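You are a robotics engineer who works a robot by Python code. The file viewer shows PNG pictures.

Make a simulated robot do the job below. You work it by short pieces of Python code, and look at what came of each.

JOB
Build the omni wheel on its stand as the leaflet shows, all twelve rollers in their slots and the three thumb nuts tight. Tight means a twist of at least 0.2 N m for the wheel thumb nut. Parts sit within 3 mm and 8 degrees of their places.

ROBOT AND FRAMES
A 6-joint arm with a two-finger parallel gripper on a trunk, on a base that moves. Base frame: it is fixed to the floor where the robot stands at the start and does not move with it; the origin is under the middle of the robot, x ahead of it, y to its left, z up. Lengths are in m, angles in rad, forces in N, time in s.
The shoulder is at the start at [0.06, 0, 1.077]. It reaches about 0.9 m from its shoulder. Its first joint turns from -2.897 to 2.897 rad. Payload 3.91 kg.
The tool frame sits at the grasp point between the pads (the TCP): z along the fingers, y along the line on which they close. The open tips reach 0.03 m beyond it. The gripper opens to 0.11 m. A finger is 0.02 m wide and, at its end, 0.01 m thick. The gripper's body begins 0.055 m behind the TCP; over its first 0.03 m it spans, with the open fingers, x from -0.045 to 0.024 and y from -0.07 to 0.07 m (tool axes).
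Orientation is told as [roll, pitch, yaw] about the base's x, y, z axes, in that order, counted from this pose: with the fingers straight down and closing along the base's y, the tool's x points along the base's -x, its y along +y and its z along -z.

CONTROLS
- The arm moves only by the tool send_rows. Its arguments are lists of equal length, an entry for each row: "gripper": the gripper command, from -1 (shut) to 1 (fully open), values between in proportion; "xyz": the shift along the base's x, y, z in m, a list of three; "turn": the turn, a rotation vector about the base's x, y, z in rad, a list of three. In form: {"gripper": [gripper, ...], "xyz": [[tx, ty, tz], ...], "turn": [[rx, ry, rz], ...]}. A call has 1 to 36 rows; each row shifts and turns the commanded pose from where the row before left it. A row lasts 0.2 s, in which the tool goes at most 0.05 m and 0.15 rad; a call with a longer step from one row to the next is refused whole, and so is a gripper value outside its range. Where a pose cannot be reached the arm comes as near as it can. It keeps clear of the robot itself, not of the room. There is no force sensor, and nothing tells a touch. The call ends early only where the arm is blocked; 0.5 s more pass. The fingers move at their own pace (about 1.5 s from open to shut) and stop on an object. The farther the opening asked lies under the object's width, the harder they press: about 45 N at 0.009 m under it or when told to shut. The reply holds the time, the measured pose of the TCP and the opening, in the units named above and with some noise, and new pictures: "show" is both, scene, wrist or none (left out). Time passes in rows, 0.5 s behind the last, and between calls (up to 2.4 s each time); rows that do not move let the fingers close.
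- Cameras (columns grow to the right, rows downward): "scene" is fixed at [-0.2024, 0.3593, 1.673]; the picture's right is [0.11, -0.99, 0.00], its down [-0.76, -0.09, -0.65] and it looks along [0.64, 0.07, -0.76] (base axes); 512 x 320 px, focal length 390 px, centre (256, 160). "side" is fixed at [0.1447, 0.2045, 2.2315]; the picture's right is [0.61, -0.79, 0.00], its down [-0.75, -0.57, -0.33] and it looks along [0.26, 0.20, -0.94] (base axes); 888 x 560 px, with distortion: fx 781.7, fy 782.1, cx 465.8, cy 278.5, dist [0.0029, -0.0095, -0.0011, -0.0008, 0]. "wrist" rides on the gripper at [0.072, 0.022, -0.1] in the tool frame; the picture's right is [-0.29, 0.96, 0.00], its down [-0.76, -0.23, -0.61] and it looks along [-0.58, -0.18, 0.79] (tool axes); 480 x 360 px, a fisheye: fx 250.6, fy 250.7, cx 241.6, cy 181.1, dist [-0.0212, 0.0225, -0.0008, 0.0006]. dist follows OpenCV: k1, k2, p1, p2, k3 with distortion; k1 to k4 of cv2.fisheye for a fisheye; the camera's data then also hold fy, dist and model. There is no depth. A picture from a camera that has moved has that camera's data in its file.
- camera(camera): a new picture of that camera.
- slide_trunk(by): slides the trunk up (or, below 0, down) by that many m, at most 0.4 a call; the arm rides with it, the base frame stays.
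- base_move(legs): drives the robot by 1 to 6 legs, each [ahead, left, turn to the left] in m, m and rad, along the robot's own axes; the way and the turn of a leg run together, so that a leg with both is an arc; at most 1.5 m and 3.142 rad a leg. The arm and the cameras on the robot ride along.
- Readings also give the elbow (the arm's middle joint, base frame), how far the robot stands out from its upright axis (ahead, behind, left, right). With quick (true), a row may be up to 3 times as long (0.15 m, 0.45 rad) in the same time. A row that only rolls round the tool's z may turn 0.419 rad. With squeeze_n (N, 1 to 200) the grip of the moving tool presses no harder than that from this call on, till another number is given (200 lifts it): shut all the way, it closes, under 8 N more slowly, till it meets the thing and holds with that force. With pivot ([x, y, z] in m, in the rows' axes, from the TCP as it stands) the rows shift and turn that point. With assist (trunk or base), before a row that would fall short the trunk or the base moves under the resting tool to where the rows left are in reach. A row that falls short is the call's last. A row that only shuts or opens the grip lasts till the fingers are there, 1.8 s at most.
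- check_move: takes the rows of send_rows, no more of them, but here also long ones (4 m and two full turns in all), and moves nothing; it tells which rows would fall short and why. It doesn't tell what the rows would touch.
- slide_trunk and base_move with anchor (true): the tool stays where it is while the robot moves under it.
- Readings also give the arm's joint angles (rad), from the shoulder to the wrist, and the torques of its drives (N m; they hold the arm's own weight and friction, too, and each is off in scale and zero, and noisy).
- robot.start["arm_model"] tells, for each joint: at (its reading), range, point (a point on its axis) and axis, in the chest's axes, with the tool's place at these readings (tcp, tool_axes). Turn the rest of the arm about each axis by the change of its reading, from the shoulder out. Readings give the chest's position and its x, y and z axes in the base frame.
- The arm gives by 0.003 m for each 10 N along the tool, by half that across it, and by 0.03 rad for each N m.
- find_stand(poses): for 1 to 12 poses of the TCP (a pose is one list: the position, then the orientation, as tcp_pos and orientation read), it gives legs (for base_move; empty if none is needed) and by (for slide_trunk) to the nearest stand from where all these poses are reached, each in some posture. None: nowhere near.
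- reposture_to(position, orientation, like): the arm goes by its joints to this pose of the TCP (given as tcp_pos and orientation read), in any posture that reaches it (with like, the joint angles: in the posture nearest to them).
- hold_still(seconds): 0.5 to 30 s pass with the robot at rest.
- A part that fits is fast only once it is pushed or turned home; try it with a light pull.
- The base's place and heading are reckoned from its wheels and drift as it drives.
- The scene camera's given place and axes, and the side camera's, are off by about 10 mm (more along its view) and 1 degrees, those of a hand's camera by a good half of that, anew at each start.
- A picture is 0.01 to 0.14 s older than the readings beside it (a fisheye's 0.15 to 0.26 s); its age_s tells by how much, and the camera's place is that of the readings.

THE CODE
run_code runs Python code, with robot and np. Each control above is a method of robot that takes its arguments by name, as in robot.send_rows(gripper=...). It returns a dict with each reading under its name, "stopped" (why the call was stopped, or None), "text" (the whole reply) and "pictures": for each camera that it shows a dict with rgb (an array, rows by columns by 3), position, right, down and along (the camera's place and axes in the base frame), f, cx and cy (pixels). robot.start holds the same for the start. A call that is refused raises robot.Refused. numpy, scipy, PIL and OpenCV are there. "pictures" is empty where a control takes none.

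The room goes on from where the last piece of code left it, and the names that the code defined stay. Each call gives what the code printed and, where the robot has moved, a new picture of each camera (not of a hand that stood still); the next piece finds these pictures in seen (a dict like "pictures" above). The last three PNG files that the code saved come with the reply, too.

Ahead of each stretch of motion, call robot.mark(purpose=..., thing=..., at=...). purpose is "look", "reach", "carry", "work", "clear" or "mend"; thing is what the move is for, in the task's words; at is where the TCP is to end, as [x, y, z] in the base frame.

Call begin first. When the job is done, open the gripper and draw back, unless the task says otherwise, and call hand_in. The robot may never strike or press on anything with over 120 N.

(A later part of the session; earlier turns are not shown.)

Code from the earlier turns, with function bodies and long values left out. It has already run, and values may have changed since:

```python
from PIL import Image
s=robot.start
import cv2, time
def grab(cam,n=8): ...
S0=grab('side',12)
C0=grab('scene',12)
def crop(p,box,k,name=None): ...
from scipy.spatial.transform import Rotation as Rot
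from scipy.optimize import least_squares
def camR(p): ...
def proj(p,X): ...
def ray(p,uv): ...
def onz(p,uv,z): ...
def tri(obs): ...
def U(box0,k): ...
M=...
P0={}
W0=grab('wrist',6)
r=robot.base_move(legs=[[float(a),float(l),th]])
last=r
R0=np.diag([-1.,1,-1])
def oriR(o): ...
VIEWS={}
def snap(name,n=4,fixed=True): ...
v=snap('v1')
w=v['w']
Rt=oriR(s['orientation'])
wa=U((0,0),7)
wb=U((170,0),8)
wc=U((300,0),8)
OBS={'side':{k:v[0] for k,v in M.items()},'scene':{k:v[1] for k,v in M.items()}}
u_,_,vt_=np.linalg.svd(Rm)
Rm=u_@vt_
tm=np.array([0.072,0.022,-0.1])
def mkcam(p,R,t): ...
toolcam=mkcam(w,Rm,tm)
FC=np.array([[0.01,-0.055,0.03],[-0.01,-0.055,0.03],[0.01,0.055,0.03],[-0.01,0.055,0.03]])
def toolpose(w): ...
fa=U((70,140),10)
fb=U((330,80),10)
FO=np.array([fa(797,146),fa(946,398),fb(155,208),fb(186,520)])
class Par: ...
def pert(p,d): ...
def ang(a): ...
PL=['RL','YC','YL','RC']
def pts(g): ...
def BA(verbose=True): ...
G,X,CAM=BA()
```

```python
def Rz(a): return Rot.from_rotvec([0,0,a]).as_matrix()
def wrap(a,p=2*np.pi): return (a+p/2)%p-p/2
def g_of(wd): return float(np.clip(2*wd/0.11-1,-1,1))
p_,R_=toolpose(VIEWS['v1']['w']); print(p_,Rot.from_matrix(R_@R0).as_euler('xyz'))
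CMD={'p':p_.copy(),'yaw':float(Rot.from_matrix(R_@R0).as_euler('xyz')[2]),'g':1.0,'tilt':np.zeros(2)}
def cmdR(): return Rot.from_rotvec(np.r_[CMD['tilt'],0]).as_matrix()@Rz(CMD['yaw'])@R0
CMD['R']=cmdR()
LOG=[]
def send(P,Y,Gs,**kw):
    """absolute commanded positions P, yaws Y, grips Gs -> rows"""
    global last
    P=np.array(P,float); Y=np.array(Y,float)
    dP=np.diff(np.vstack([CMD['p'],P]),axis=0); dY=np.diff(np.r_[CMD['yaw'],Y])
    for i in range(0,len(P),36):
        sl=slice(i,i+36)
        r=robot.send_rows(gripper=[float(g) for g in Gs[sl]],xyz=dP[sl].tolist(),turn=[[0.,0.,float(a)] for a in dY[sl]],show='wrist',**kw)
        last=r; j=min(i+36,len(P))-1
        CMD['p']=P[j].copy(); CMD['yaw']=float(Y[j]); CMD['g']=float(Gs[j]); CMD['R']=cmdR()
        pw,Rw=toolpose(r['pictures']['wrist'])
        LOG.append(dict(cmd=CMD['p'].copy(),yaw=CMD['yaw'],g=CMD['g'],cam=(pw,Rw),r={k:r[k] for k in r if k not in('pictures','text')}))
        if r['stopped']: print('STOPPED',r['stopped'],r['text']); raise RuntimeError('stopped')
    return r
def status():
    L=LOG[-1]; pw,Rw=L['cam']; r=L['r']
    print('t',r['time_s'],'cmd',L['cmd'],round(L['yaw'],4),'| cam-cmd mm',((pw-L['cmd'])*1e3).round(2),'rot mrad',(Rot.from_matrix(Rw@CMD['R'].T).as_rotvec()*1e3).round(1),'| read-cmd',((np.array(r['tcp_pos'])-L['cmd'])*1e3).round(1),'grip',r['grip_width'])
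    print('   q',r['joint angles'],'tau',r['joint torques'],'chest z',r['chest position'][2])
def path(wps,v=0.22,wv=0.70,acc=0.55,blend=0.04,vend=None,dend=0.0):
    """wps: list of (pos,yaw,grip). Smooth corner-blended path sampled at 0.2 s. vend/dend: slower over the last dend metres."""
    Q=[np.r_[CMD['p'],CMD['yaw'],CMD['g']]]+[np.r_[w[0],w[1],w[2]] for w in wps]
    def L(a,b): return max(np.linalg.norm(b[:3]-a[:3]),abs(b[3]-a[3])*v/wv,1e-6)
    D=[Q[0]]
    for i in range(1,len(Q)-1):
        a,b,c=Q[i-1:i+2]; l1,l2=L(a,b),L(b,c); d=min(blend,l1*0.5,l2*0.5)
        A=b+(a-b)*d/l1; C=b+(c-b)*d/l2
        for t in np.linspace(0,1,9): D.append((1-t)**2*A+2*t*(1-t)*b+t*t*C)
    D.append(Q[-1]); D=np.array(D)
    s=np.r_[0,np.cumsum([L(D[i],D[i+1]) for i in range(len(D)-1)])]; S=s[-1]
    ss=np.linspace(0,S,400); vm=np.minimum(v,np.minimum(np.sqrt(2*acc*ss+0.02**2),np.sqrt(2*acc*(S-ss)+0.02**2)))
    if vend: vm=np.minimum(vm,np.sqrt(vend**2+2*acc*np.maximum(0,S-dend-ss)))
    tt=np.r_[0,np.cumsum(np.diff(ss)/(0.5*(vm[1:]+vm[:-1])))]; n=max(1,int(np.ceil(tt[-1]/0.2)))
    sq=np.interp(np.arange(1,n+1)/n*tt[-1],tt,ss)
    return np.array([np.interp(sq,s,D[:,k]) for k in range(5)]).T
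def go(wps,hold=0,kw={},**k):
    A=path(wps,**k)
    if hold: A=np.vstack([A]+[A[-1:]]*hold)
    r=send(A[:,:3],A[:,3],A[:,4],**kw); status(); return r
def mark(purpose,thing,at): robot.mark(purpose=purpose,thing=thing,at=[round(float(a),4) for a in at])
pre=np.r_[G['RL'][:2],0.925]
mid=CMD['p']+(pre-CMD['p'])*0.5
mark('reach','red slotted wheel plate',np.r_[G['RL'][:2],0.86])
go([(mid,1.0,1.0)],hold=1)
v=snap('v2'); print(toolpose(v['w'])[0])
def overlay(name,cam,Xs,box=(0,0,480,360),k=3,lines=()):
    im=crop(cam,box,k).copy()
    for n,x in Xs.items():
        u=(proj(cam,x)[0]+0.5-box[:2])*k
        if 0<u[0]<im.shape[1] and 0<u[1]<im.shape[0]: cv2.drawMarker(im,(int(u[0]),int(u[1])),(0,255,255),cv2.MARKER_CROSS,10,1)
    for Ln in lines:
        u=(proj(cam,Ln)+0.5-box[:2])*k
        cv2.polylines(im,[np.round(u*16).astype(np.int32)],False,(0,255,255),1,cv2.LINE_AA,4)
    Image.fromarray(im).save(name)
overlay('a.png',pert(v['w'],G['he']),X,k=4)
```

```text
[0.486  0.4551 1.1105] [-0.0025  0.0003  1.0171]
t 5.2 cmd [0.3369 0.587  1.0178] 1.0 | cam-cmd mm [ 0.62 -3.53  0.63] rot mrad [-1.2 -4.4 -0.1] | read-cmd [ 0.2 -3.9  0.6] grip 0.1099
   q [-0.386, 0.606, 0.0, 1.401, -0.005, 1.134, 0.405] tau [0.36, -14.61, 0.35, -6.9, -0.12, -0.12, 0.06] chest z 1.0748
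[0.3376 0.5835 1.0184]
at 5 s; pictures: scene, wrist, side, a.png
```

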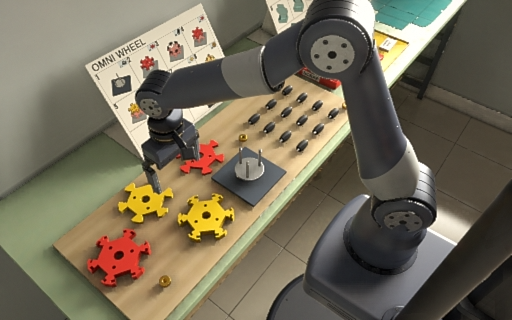

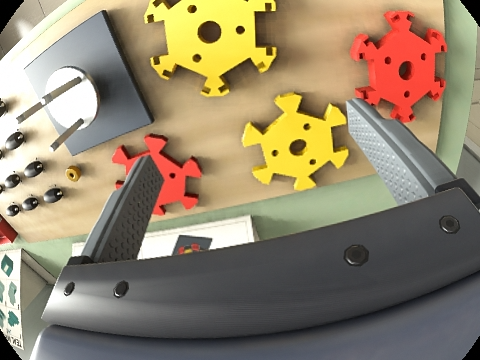

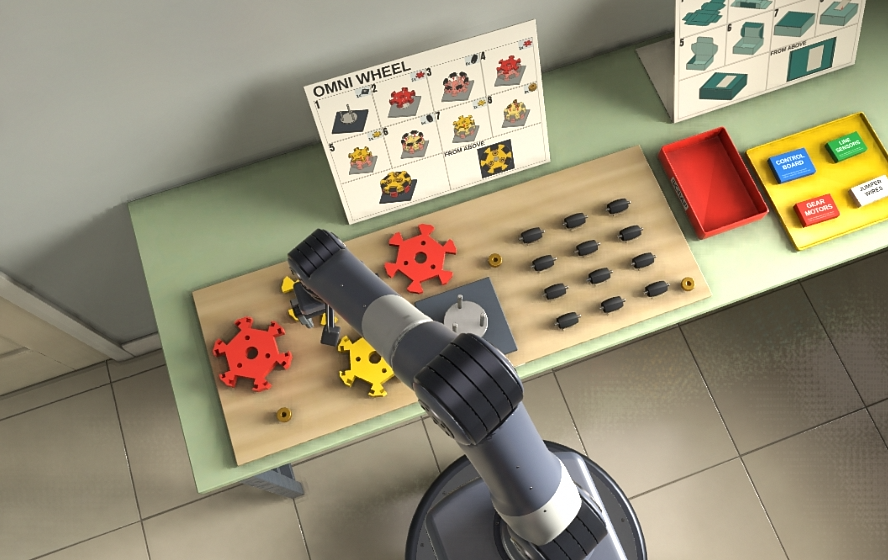

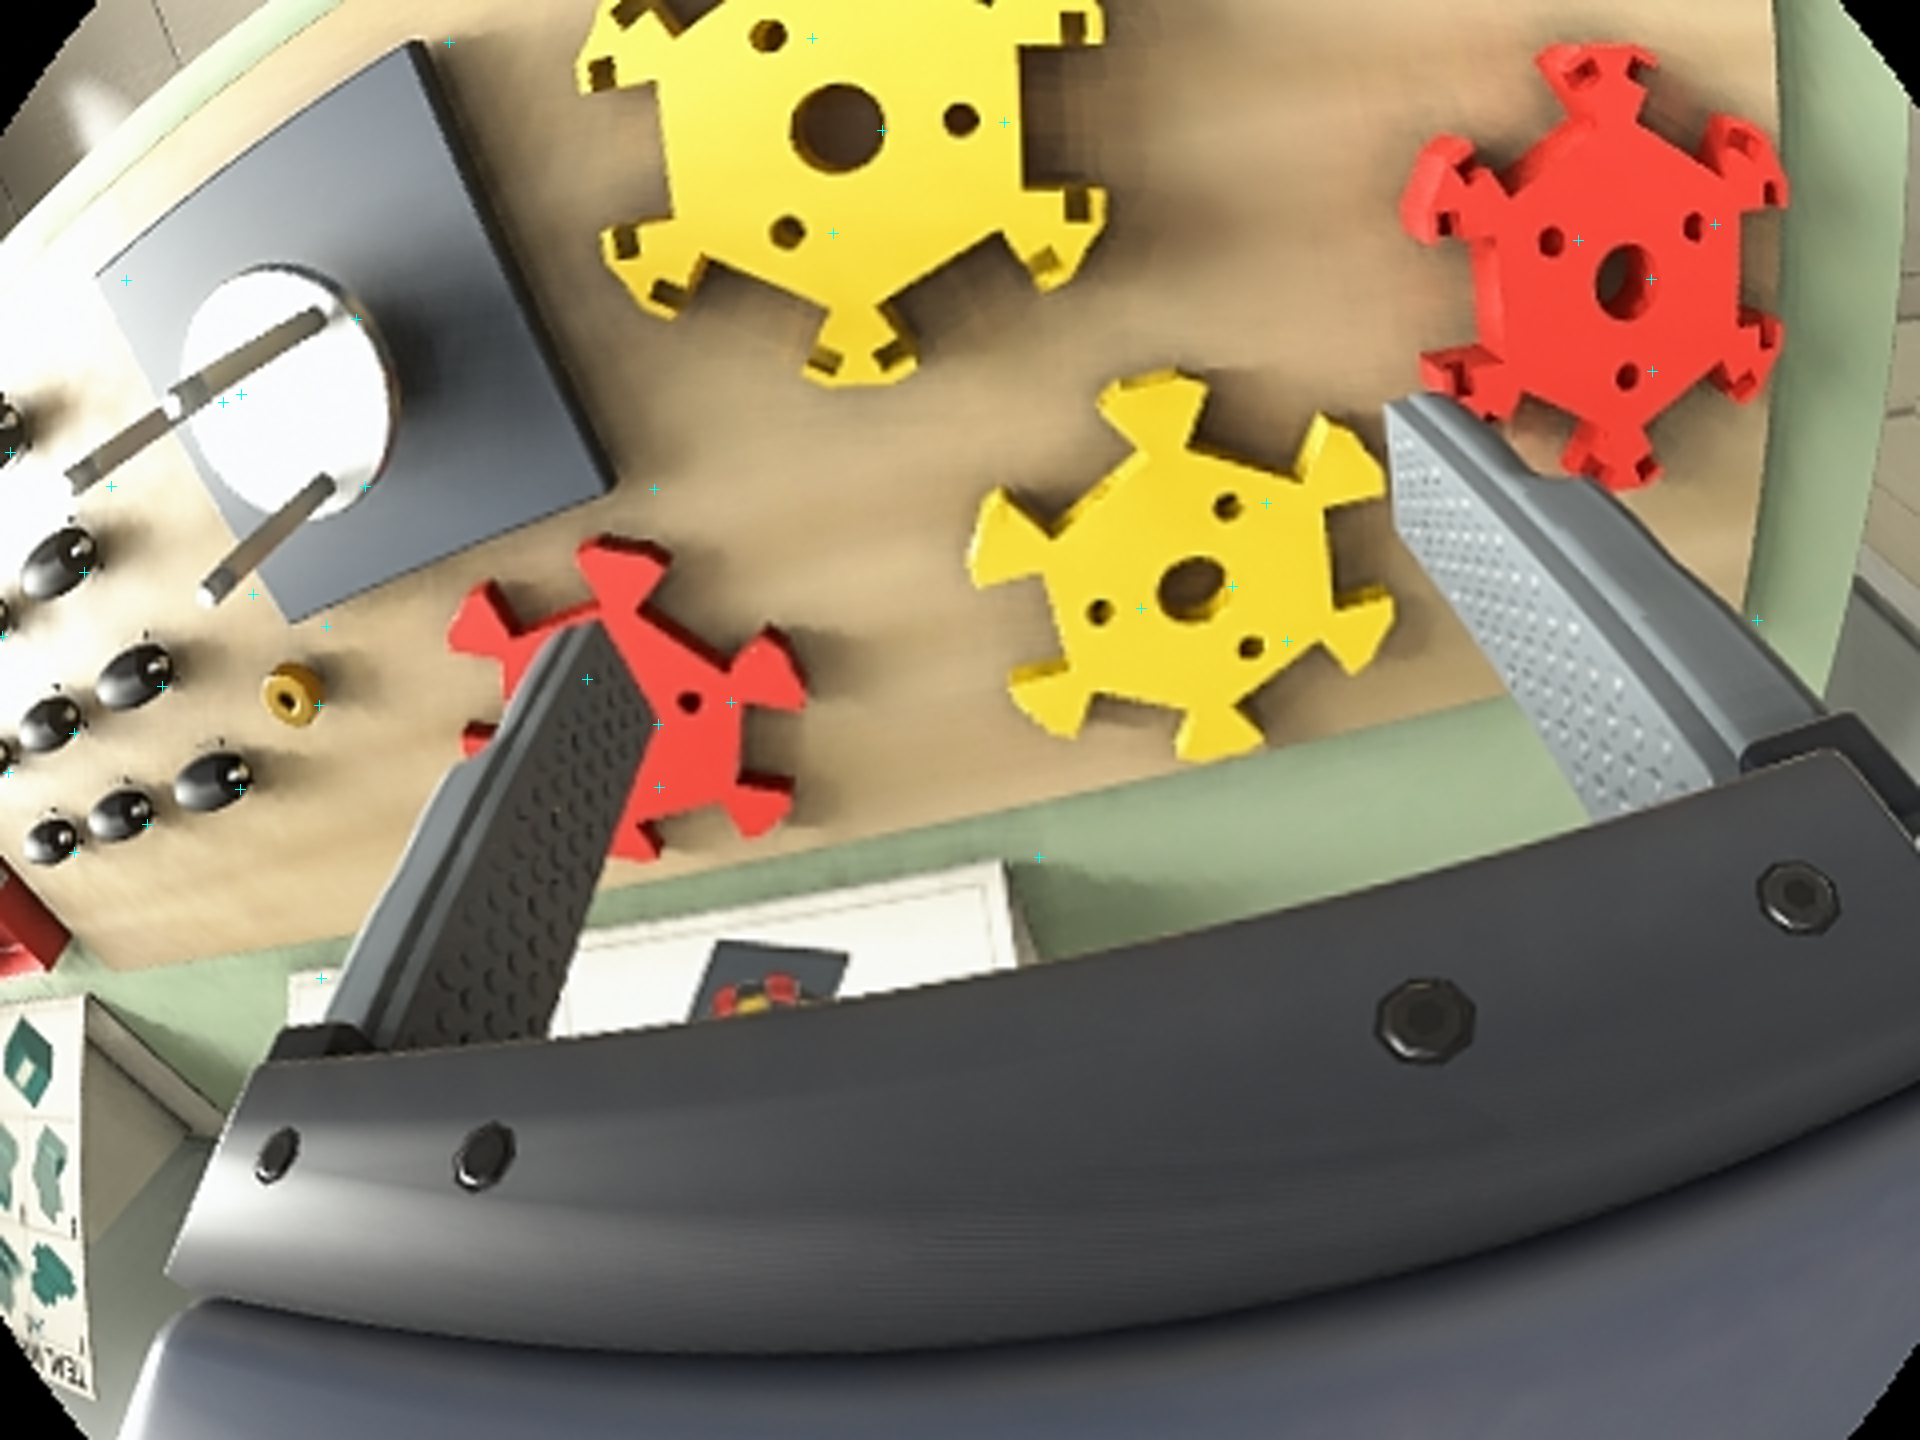

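```python
print(last['text'])
q=U((0,0),4)
OBS['v2']={'YLc':q(838,128),'YL2':q(768,36),'YL3':q(961,119),'YL1':q(787,232),'YCc':q(1193,590),'YC3':q(1228,506),'YC2':q(1100,611),'YC1':q(1251,647),
'RLc':q(1624,282),'RL2':q(1552,241),'RL3':q(1694,226),'RL1':q(1627,376),'RC3':q(690,701),'N2':q(287,702),'B4':q(405,42),'B3':q(95,275),'B2':q(293,625),'B1':q(607,494),
'S1t':q(206,598),'S3t':q(172,407),'S1b':q(326,486),'S3b':q(318,318),'r00':q(213,781),'r01':q(121,814),'r02':q(50,841),'r10':q(135,677),'r11':q(50,724),'r20':q(58,563),'lf4':q(1003,858)}
import inspect
LOOSE={'v1'}
def BA(verbose=True):
    pr=Par()
    pr.add('he',np.zeros(6),[.006,.006,.012,.01,.01,.01]); pr.add('side',np.zeros(6),[.015,.015,.03,.02,.02,.02]); pr.add('scene',np.zeros(6),[.015,.015,.03,.02,.02,.02])
    pr.add('v0',np.zeros(3),[.01,.01,.02]); pr.add('fin',[0.01,0.03],[.001,.002])
    for k in PL: pr.add(k,np.r_[P0[k+'c'],np.arctan2(*(P0[k+'1']-P0[k+'c'])[1::-1])])
    pr.add('rh',0.031); pr.add('ST',[0.468,0.454,1.0]); pr.add('zs',[0.9,0.84,0.812]); pr.add('bs',[0.106,0]); pr.add('zr',0.81); pr.add('zn',0.81); pr.add('zb',0.79)
    for k in M:
        if k[0] in 'rN' or k[:2]=='bd': pr.add(k,P0[k][:2])
        if k[:2]=='lf': pr.add(k,P0[k])
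    for n in OBS:
        if n[0]=='v' and n!='v0': pr.add('d'+n,np.zeros(6),[.01,.01,.002,.003,.003,.02] if n in LOOSE else [.0007]*3+[.002]*3)
    def cams(g):
        C={'side':pert(S0,g['side']),'scene':pert(C0,g['scene'])}
        for n in OBS:
            if n[0]=='v':
                c=pert(VIEWS[n]['w'],g['he'])
                if n=='v0': c=mkcam(c,camR(c)@Rz(g['v0'][2]).T,Rz(g['v0'][2])@c['position']+np.r_[g['v0'][:2],0])
                else: c=mkcam(c,camR(c)@Rot.from_rotvec(g['d'+n][3:]).as_matrix().T,c['position']+g['d'+n][:3])
                C[n]=c
        return C
    def res(x,rep=False):
        g=pr.get(x); X=pts(g); C=cams(g); out=[pr.prior(x)]
        for n,o in OBS.items():
            ks=list(o); e=proj(C[n],np.array([X[k] for k in ks]))-np.array([o[k] for k in ks])
            sg=np.array([0.25 if k[:2] in PL else 0.6 for k in ks])[:,None]
            if rep: print(n,'rms',np.sqrt((e**2).mean()).round(2),{k:ee.round(1) for k,ee in zip(ks,e) if np.abs(ee).max()>0.8})
            out.append((e/sg).ravel())
        F=FC.copy(); F[:,0]=np.sign(FC[:,0])*g['fin'][0]; F[:,2]=g['fin'][1]
        e=proj(pert(toolcam,g['he']),F)-FO
        if rep: print('fin',e.round(2).ravel())
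        out.append(e.ravel()/0.4)
        return np.concatenate(out)
    sol=least_squares(res,np.array(pr.x0),x_scale=0.01,loss='soft_l1',f_scale=2)
    g=pr.get(sol.x); sd=pr.get(np.sqrt(np.diag(np.linalg.inv(sol.jac.T@sol.jac))))
    if verbose:
        res(sol.x,True)
        for k in g:
            if k[0] not in 'rl' or k=='rh': print(k,g[k],sd[k])
    return g,pts(g),cams(g)
G,X,CAM=BA()
crop(v['w'],(0,50,110,170),12,'a.png'); crop(v['w'],(135,0,290,105),10,'b.png')
```

```text
time_s: 5.2
tcp_pos: [0.3371, 0.5831, 1.0184]
orientation: [-0.003, -0.002, 1.0]
grip_width: 0.1099
joint angles: [-0.386, 0.606, 0.0, 1.401, -0.005, 1.134, 0.405]
joint torques: [0.36, -14.61, 0.35, -6.9, -0.12, -0.12, 0.06]
elbow: [0.2881, 0.294, 1.3956]
joints allow a turn about the tool's z of: [2.618, -3.316]
trunk travel left (down, up): [-0.517, 0.073]
robot x, y, heading: [0.226, 0.0645, 1.021]
stands out: [0.553, 0.296, 0.296, 0.296]
chest position: [0.2257, 0.0659, 1.0748]
chest axes: [[0.5258, 0.8506, -0.0007], [-0.8506, 0.5258, -0.0008], [-0.0003, 0.0011, 1.0]]
side rms 0.17 {}
scene rms 0.21 {'S1t': array([-0.2, -0.9]), 'bd2': array([-0.2, -0.8])}
v1 rms 0.28 {'S3b': array([-1.4, -0.3])}
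v0 rms 0.5 {'r11': array([-0.9,  0.2]), 'B3': array([ 1.6, -0. ])}
v2 rms 0.3 {'B1': array([ 0.8, -1. ])}
fin [ 0.12 -0.01 -0.16 -0.19 -0.07 -0.05  0.09  0.27]
he [-0.0021  0.0007  0.0181  0.0101  0.007  -0.0052] [0.0004 0.0013 0.0016 0.0032 0.0025 0.0019]
side [ 0.0029 -0.0048  0.0139  0.0062 -0.0118 -0.0128] [0.0057 0.006  0.0136 0.0042 0.0035 0.003 ]
scene [-0.0149 -0.0126  0.0016 -0.004  -0.0371 -0.0128] [0.0038 0.0041 0.0091 0.0036 0.0034 0.003 ]
v0 [-0.0023  0.0081 -0.0184] [0.0031 0.0068 0.006 ]
fin [0.0094 0.0298] [0.0001 0.0019]
RL [0.1989 0.7079 0.8492 0.9819] [0.0015 0.0023 0.0039 0.0054]
YC [0.3636 0.6907 0.8414 1.5058] [0.0013 0.0021 0.004  0.0056]
YL [0.3239 0.5256 0.8495 0.2218] [0.0009 0.0009 0.004  0.0048]
RC [0.5265 0.5782 0.842  0.4936] [0.0029 0.0012 0.0041 0.0065]
rh [0.0298] [0.0004]
ST [0.4697 0.4314 0.9837] [0.0023 0.0016 0.0078]
zs [0.9309 0.8676 0.8429] [0.0032 0.0039 0.0041]
bs [0.1038 0.0038] [0.0013 0.0078]
zr [0.8447] [0.0042]
zn [0.8472] [0.0043]
zb [0.8305] [0.0046]
N2 [0.6054 0.4618] [0.004  0.0016]
N3 [0.7814 0.1459] [0.006  0.0049]
N1 [0.1496 0.5896] [0.0021 0.0016]
bd1 [0.794  0.0985] [0.0062 0.0054]
bd2 [0.22   0.8801] [0.0018 0.0046]
dv1 [ 0.0019 -0.0075  0.0006 -0.0016  0.0009 -0.0136] [0.0021 0.002  0.0011 0.0023 0.0021 0.0022]
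dv2 [-0.     -0.     -0.0003  0.0004 -0.0011  0.001 ] [0.0007 0.0007 0.0007 0.0018 0.0018 0.002 ]
at 5 s; pictures: a.png, b.png
```

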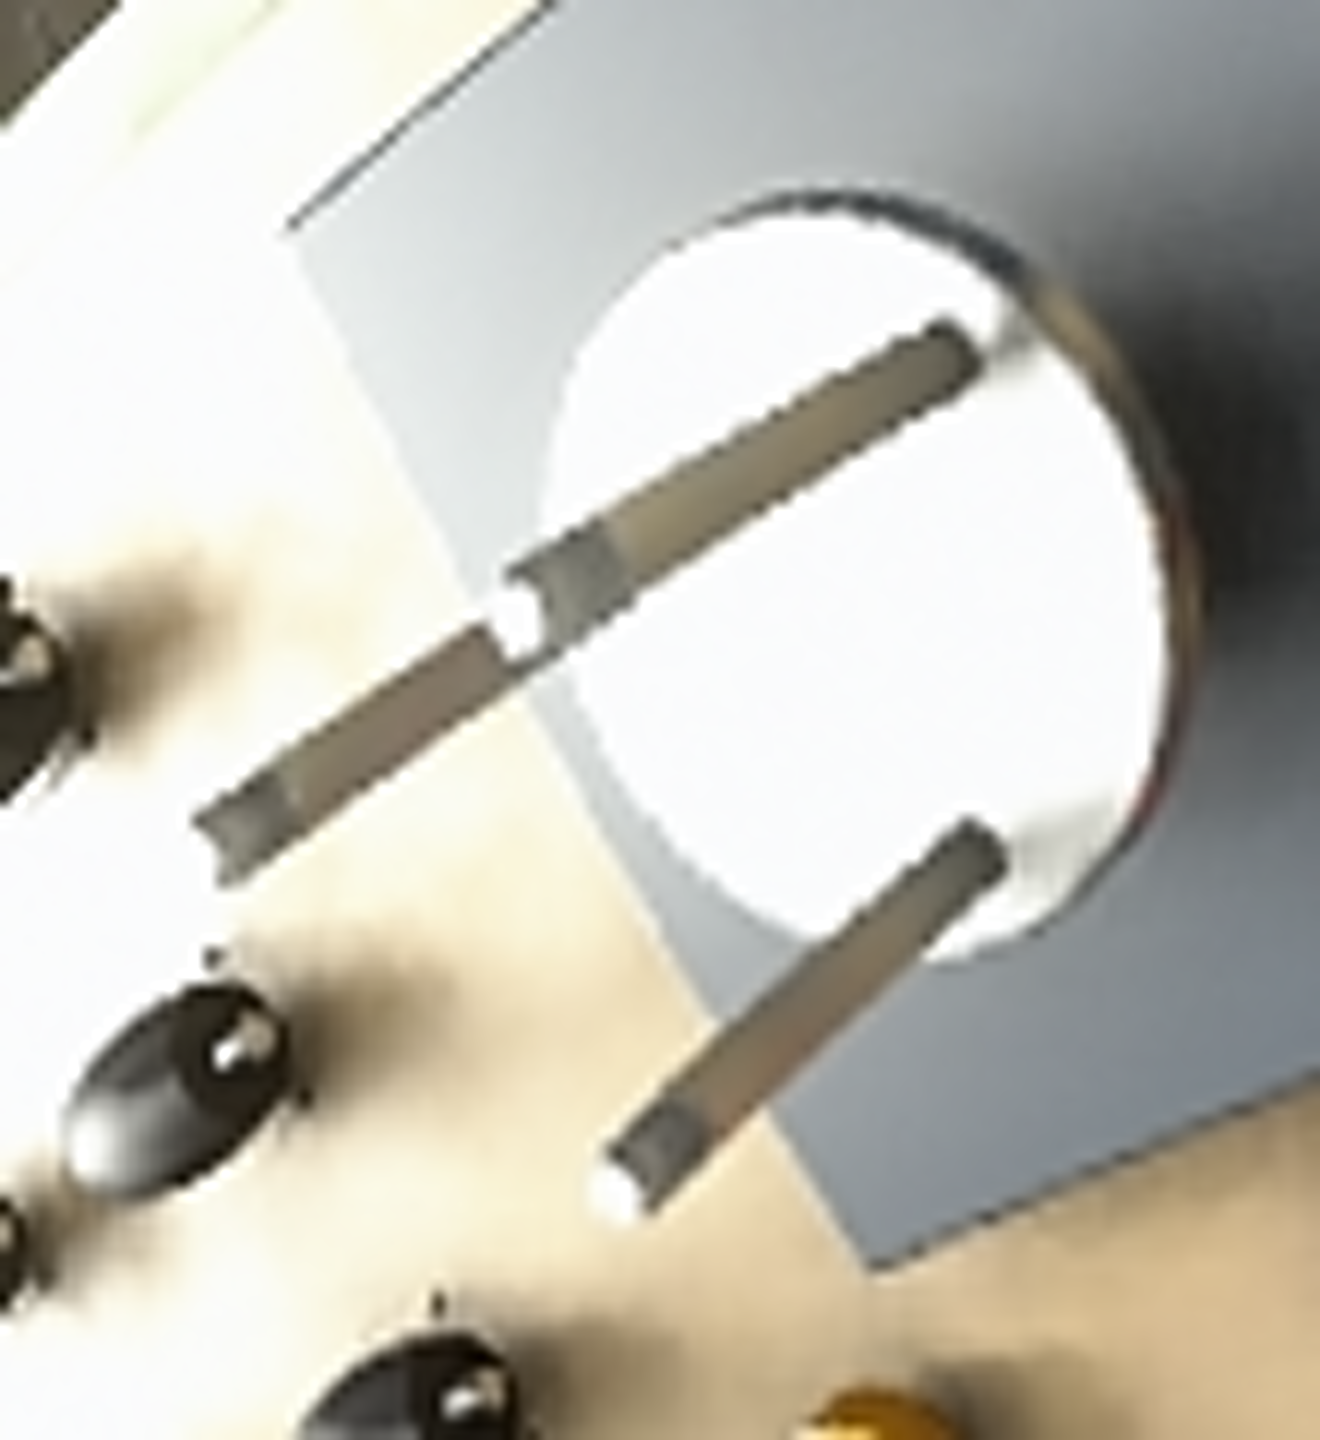

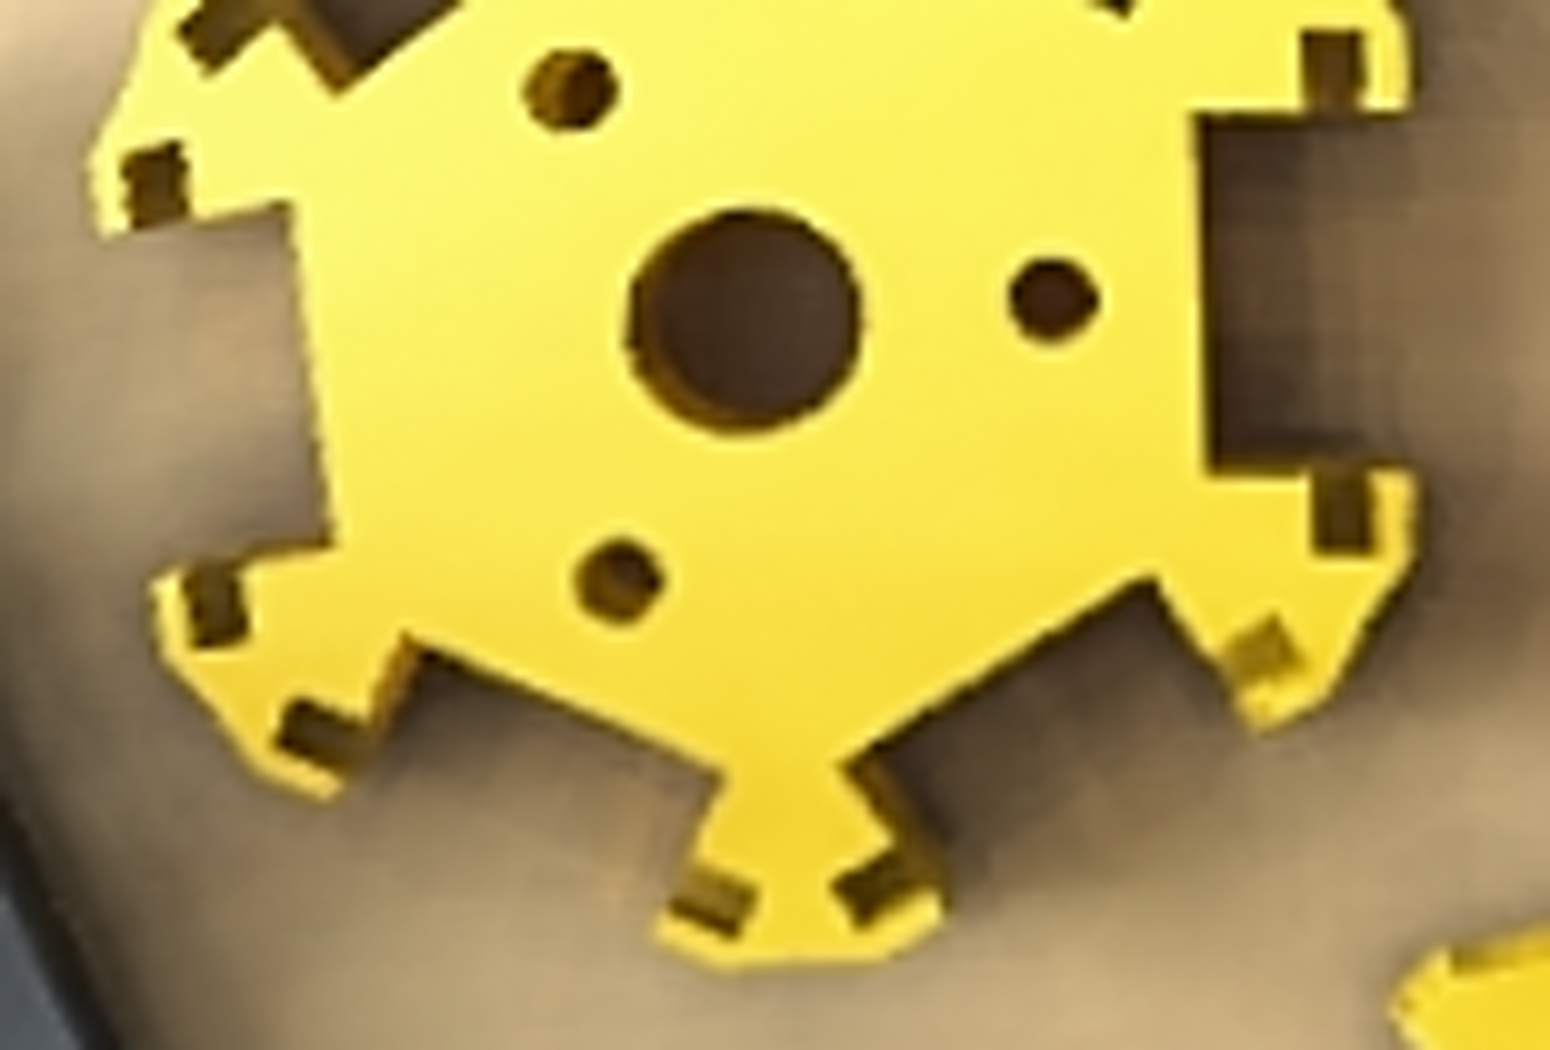

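```python
pre=np.r_[G['RL'][:2]+[-0.0006,0.003],0.93]
go([(pre,float(G['RL'][3]),1.0)],hold=1)
v=snap('v3')
overlay('a.png',pert(v['w'],G['he']),X,k=4)
```

```text
t 7.3 cmd [0.1983 0.7109 0.93  ] 0.9819 | cam-cmd mm [ 0.34 -1.15  0.13] rot mrad [ 0.3 -2.  -0.1] | read-cmd [ 0.6 -1.9  0.2] grip 0.1099
   q [-0.654, 1.025, 0.0, 0.937, -0.002, 1.18, 0.691] tau [-0.3, -19.5, 0.08, -7.2, -0.09, -0.18, 0.09] chest z 1.0748
at 7 s; pictures: scene, wrist, side, a.png
```

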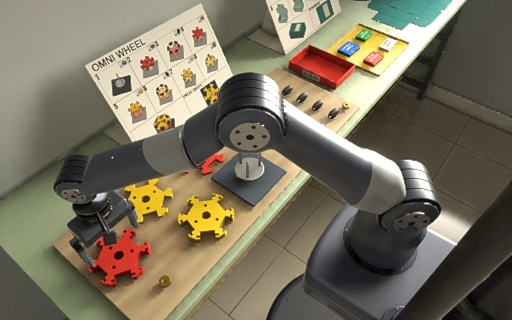

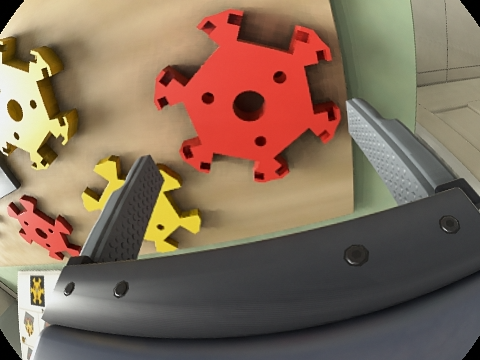

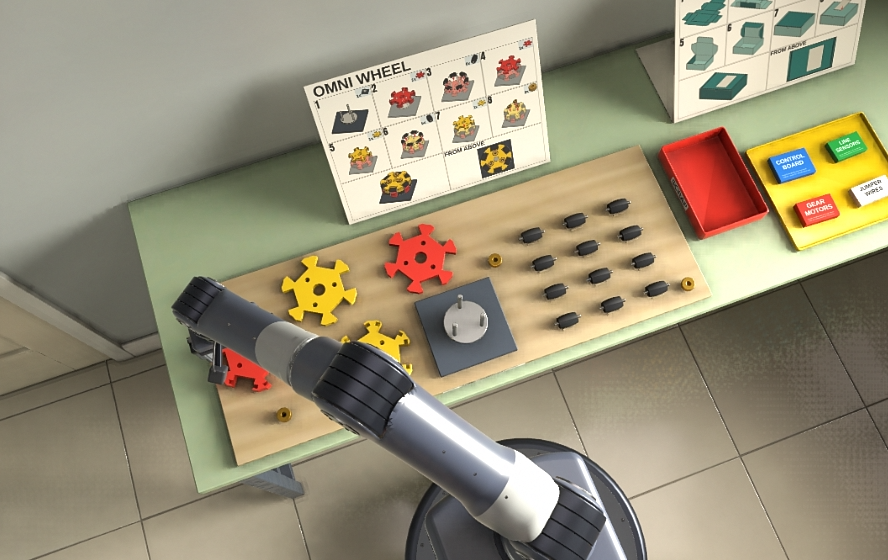

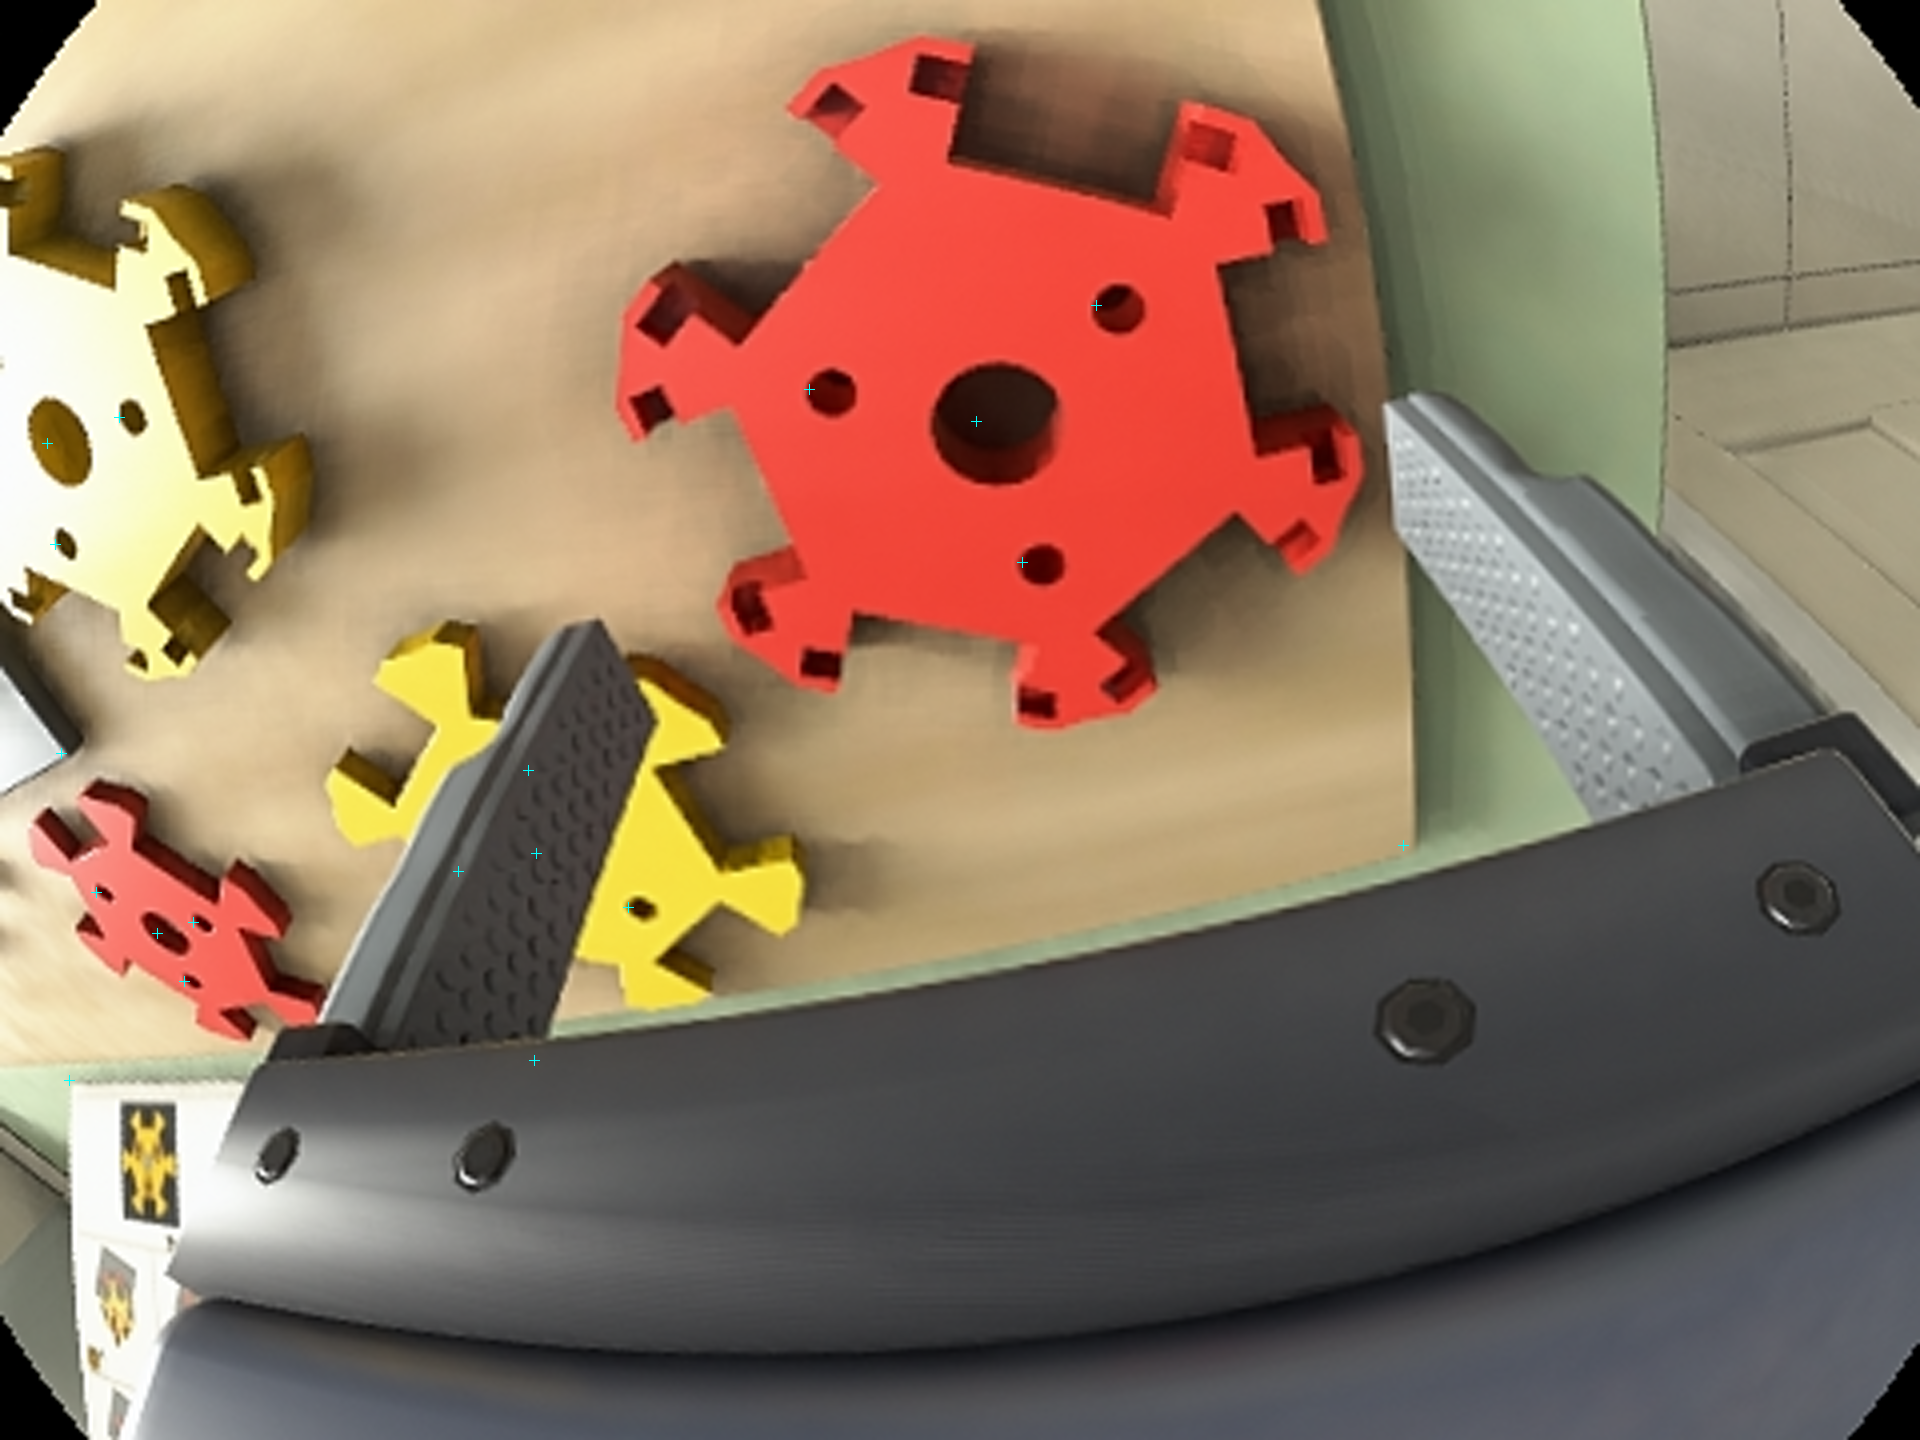

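```python
OBS['v3']={'RLc':q(997,423),'RL2':q(831,392),'RL3':q(1119,309),'RL1':q(1042,565),'YLc':q(60,441),'YL3':q(132,416),'YL1':q(66,543),'YC1':q(642,908),'RCc':q(165,933),'RC3':q(202,922),'RC2':q(103,891),'RC1':q(191,981),'B1':q(68,754),'bd2':q(1416,846),'lf3':q(71,1084)}
G,X,CAM=BA()
def rect(cam,c,yaw,half=0.08,res=0.0001,name=None,grid=0.01,z=None):
    n=int(2*half/res); a=(np.arange(n)+0.5)*res-half
    A,B=np.meshgrid(a,a)   # picture right = -y_local (robot's right), up = +x_local(forward)
    Pw=np.array(c)+(-B.ravel())[:,None]*ang(yaw)+(-A.ravel())[:,None]*ang(yaw+np.pi/2)
    uv=proj(cam,Pw).astype(np.float32).reshape(n,n,2)
    im=np.clip(cv2.remap(cam['rgb'].astype(np.float32),uv[...,0],uv[...,1],cv2.INTER_CUBIC),0,255).astype(np.uint8)
    if grid:
        for t in np.arange(-int(half/grid),int(half/grid)+1)*grid:
            for t2 in np.arange(-int(half/grid),int(half/grid)+1)*grid:
                cv2.drawMarker(im,(int((t+half)/res),int((t2+half)/res)),(0,255,255),cv2.MARKER_CROSS,7,1)
    if name: Image.fromarray(im).save(name)
    return im
rect(CAM['v3'],G['RL'][:3],G['RL'][3],name='a.png'); rect(CAM['v2'],G['YL'][:3],G['YL'][3]+np.pi/6,name='b.png');
```

```text
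side rms 0.19 {}
scene rms 0.21 {'S1t': array([-0.2, -0.9]), 'B3': array([-0.1, -0.8])}
v1 rms 0.28 {'S3b': array([-1.4, -0.3])}
v0 rms 0.53 {'r11': array([-0.9,  0.2]), 'B3': array([ 1.7, -0.1])}
v2 rms 0.29 {'B1': array([ 0.6, -1. ])}
v3 rms 0.15 {}
fin [ 0.13  0.05 -0.14 -0.14 -0.08 -0.11  0.09  0.21]
he [-0.0021  0.0007  0.0182  0.01    0.007  -0.0057] [0.0003 0.0012 0.0016 0.0029 0.0021 0.0017]
side [ 0.007  -0.0063 -0.0001  0.0066 -0.0101 -0.0146] [0.005  0.0057 0.006  0.004  0.0033 0.0024]
scene [-0.0142 -0.0131 -0.0082 -0.0031 -0.0372 -0.0143] [0.0033 0.0038 0.004  0.0033 0.0031 0.0025]
v0 [-0.0017  0.0035 -0.02  ] [0.0027 0.0048 0.0056]
fin [0.0094 0.0299] [0.0001 0.0019]
RL [0.1977 0.711  0.8462 0.9807] [0.0006 0.0009 0.0023 0.0037]
YC [0.3645 0.6935 0.8381 1.5043] [0.0009 0.0009 0.0024 0.0053]
YL [0.3241 0.5263 0.8462 0.2201] [0.0008 0.0008 0.0024 0.0041]
RC [0.5292 0.5791 0.8386 0.4898] [0.0016 0.001  0.0025 0.0055]
rh [0.0302] [0.0002]
ST [0.4716 0.4306 0.9821] [0.0015 0.0012 0.0076]
zs [0.9286 0.8645 0.8397] [0.0023 0.0025 0.0025]
bs [0.105  0.0038] [0.0006 0.0077]
zr [0.8411] [0.0025]
zn [0.8437] [0.0027]
zb [0.8272] [0.0028]
N2 [0.609  0.4613] [0.0023 0.0014]
N3 [0.7863 0.1414] [0.0032 0.0027]
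N1 [0.1478 0.5913] [0.0011 0.0012]
bd1 [0.7986 0.0934] [0.0033 0.003 ]
bd2 [0.2189 0.8858] [0.0011 0.0021]
dv1 [ 0.0036 -0.0088  0.0016 -0.001   0.0015 -0.0145] [0.0015 0.0014 0.0008 0.0021 0.0019 0.0016]
dv2 [-0.0001  0.0005 -0.0002  0.0013 -0.0007  0.0002] [0.0006 0.0007 0.0005 0.0017 0.0016 0.0015]
dv3 [ 0.0001 -0.0005 -0.0003 -0.0012 -0.0002  0.0002] [0.0006 0.0007 0.0006 0.0018 0.0016 0.0014]
at 7 s; pictures: a.png, b.png
```

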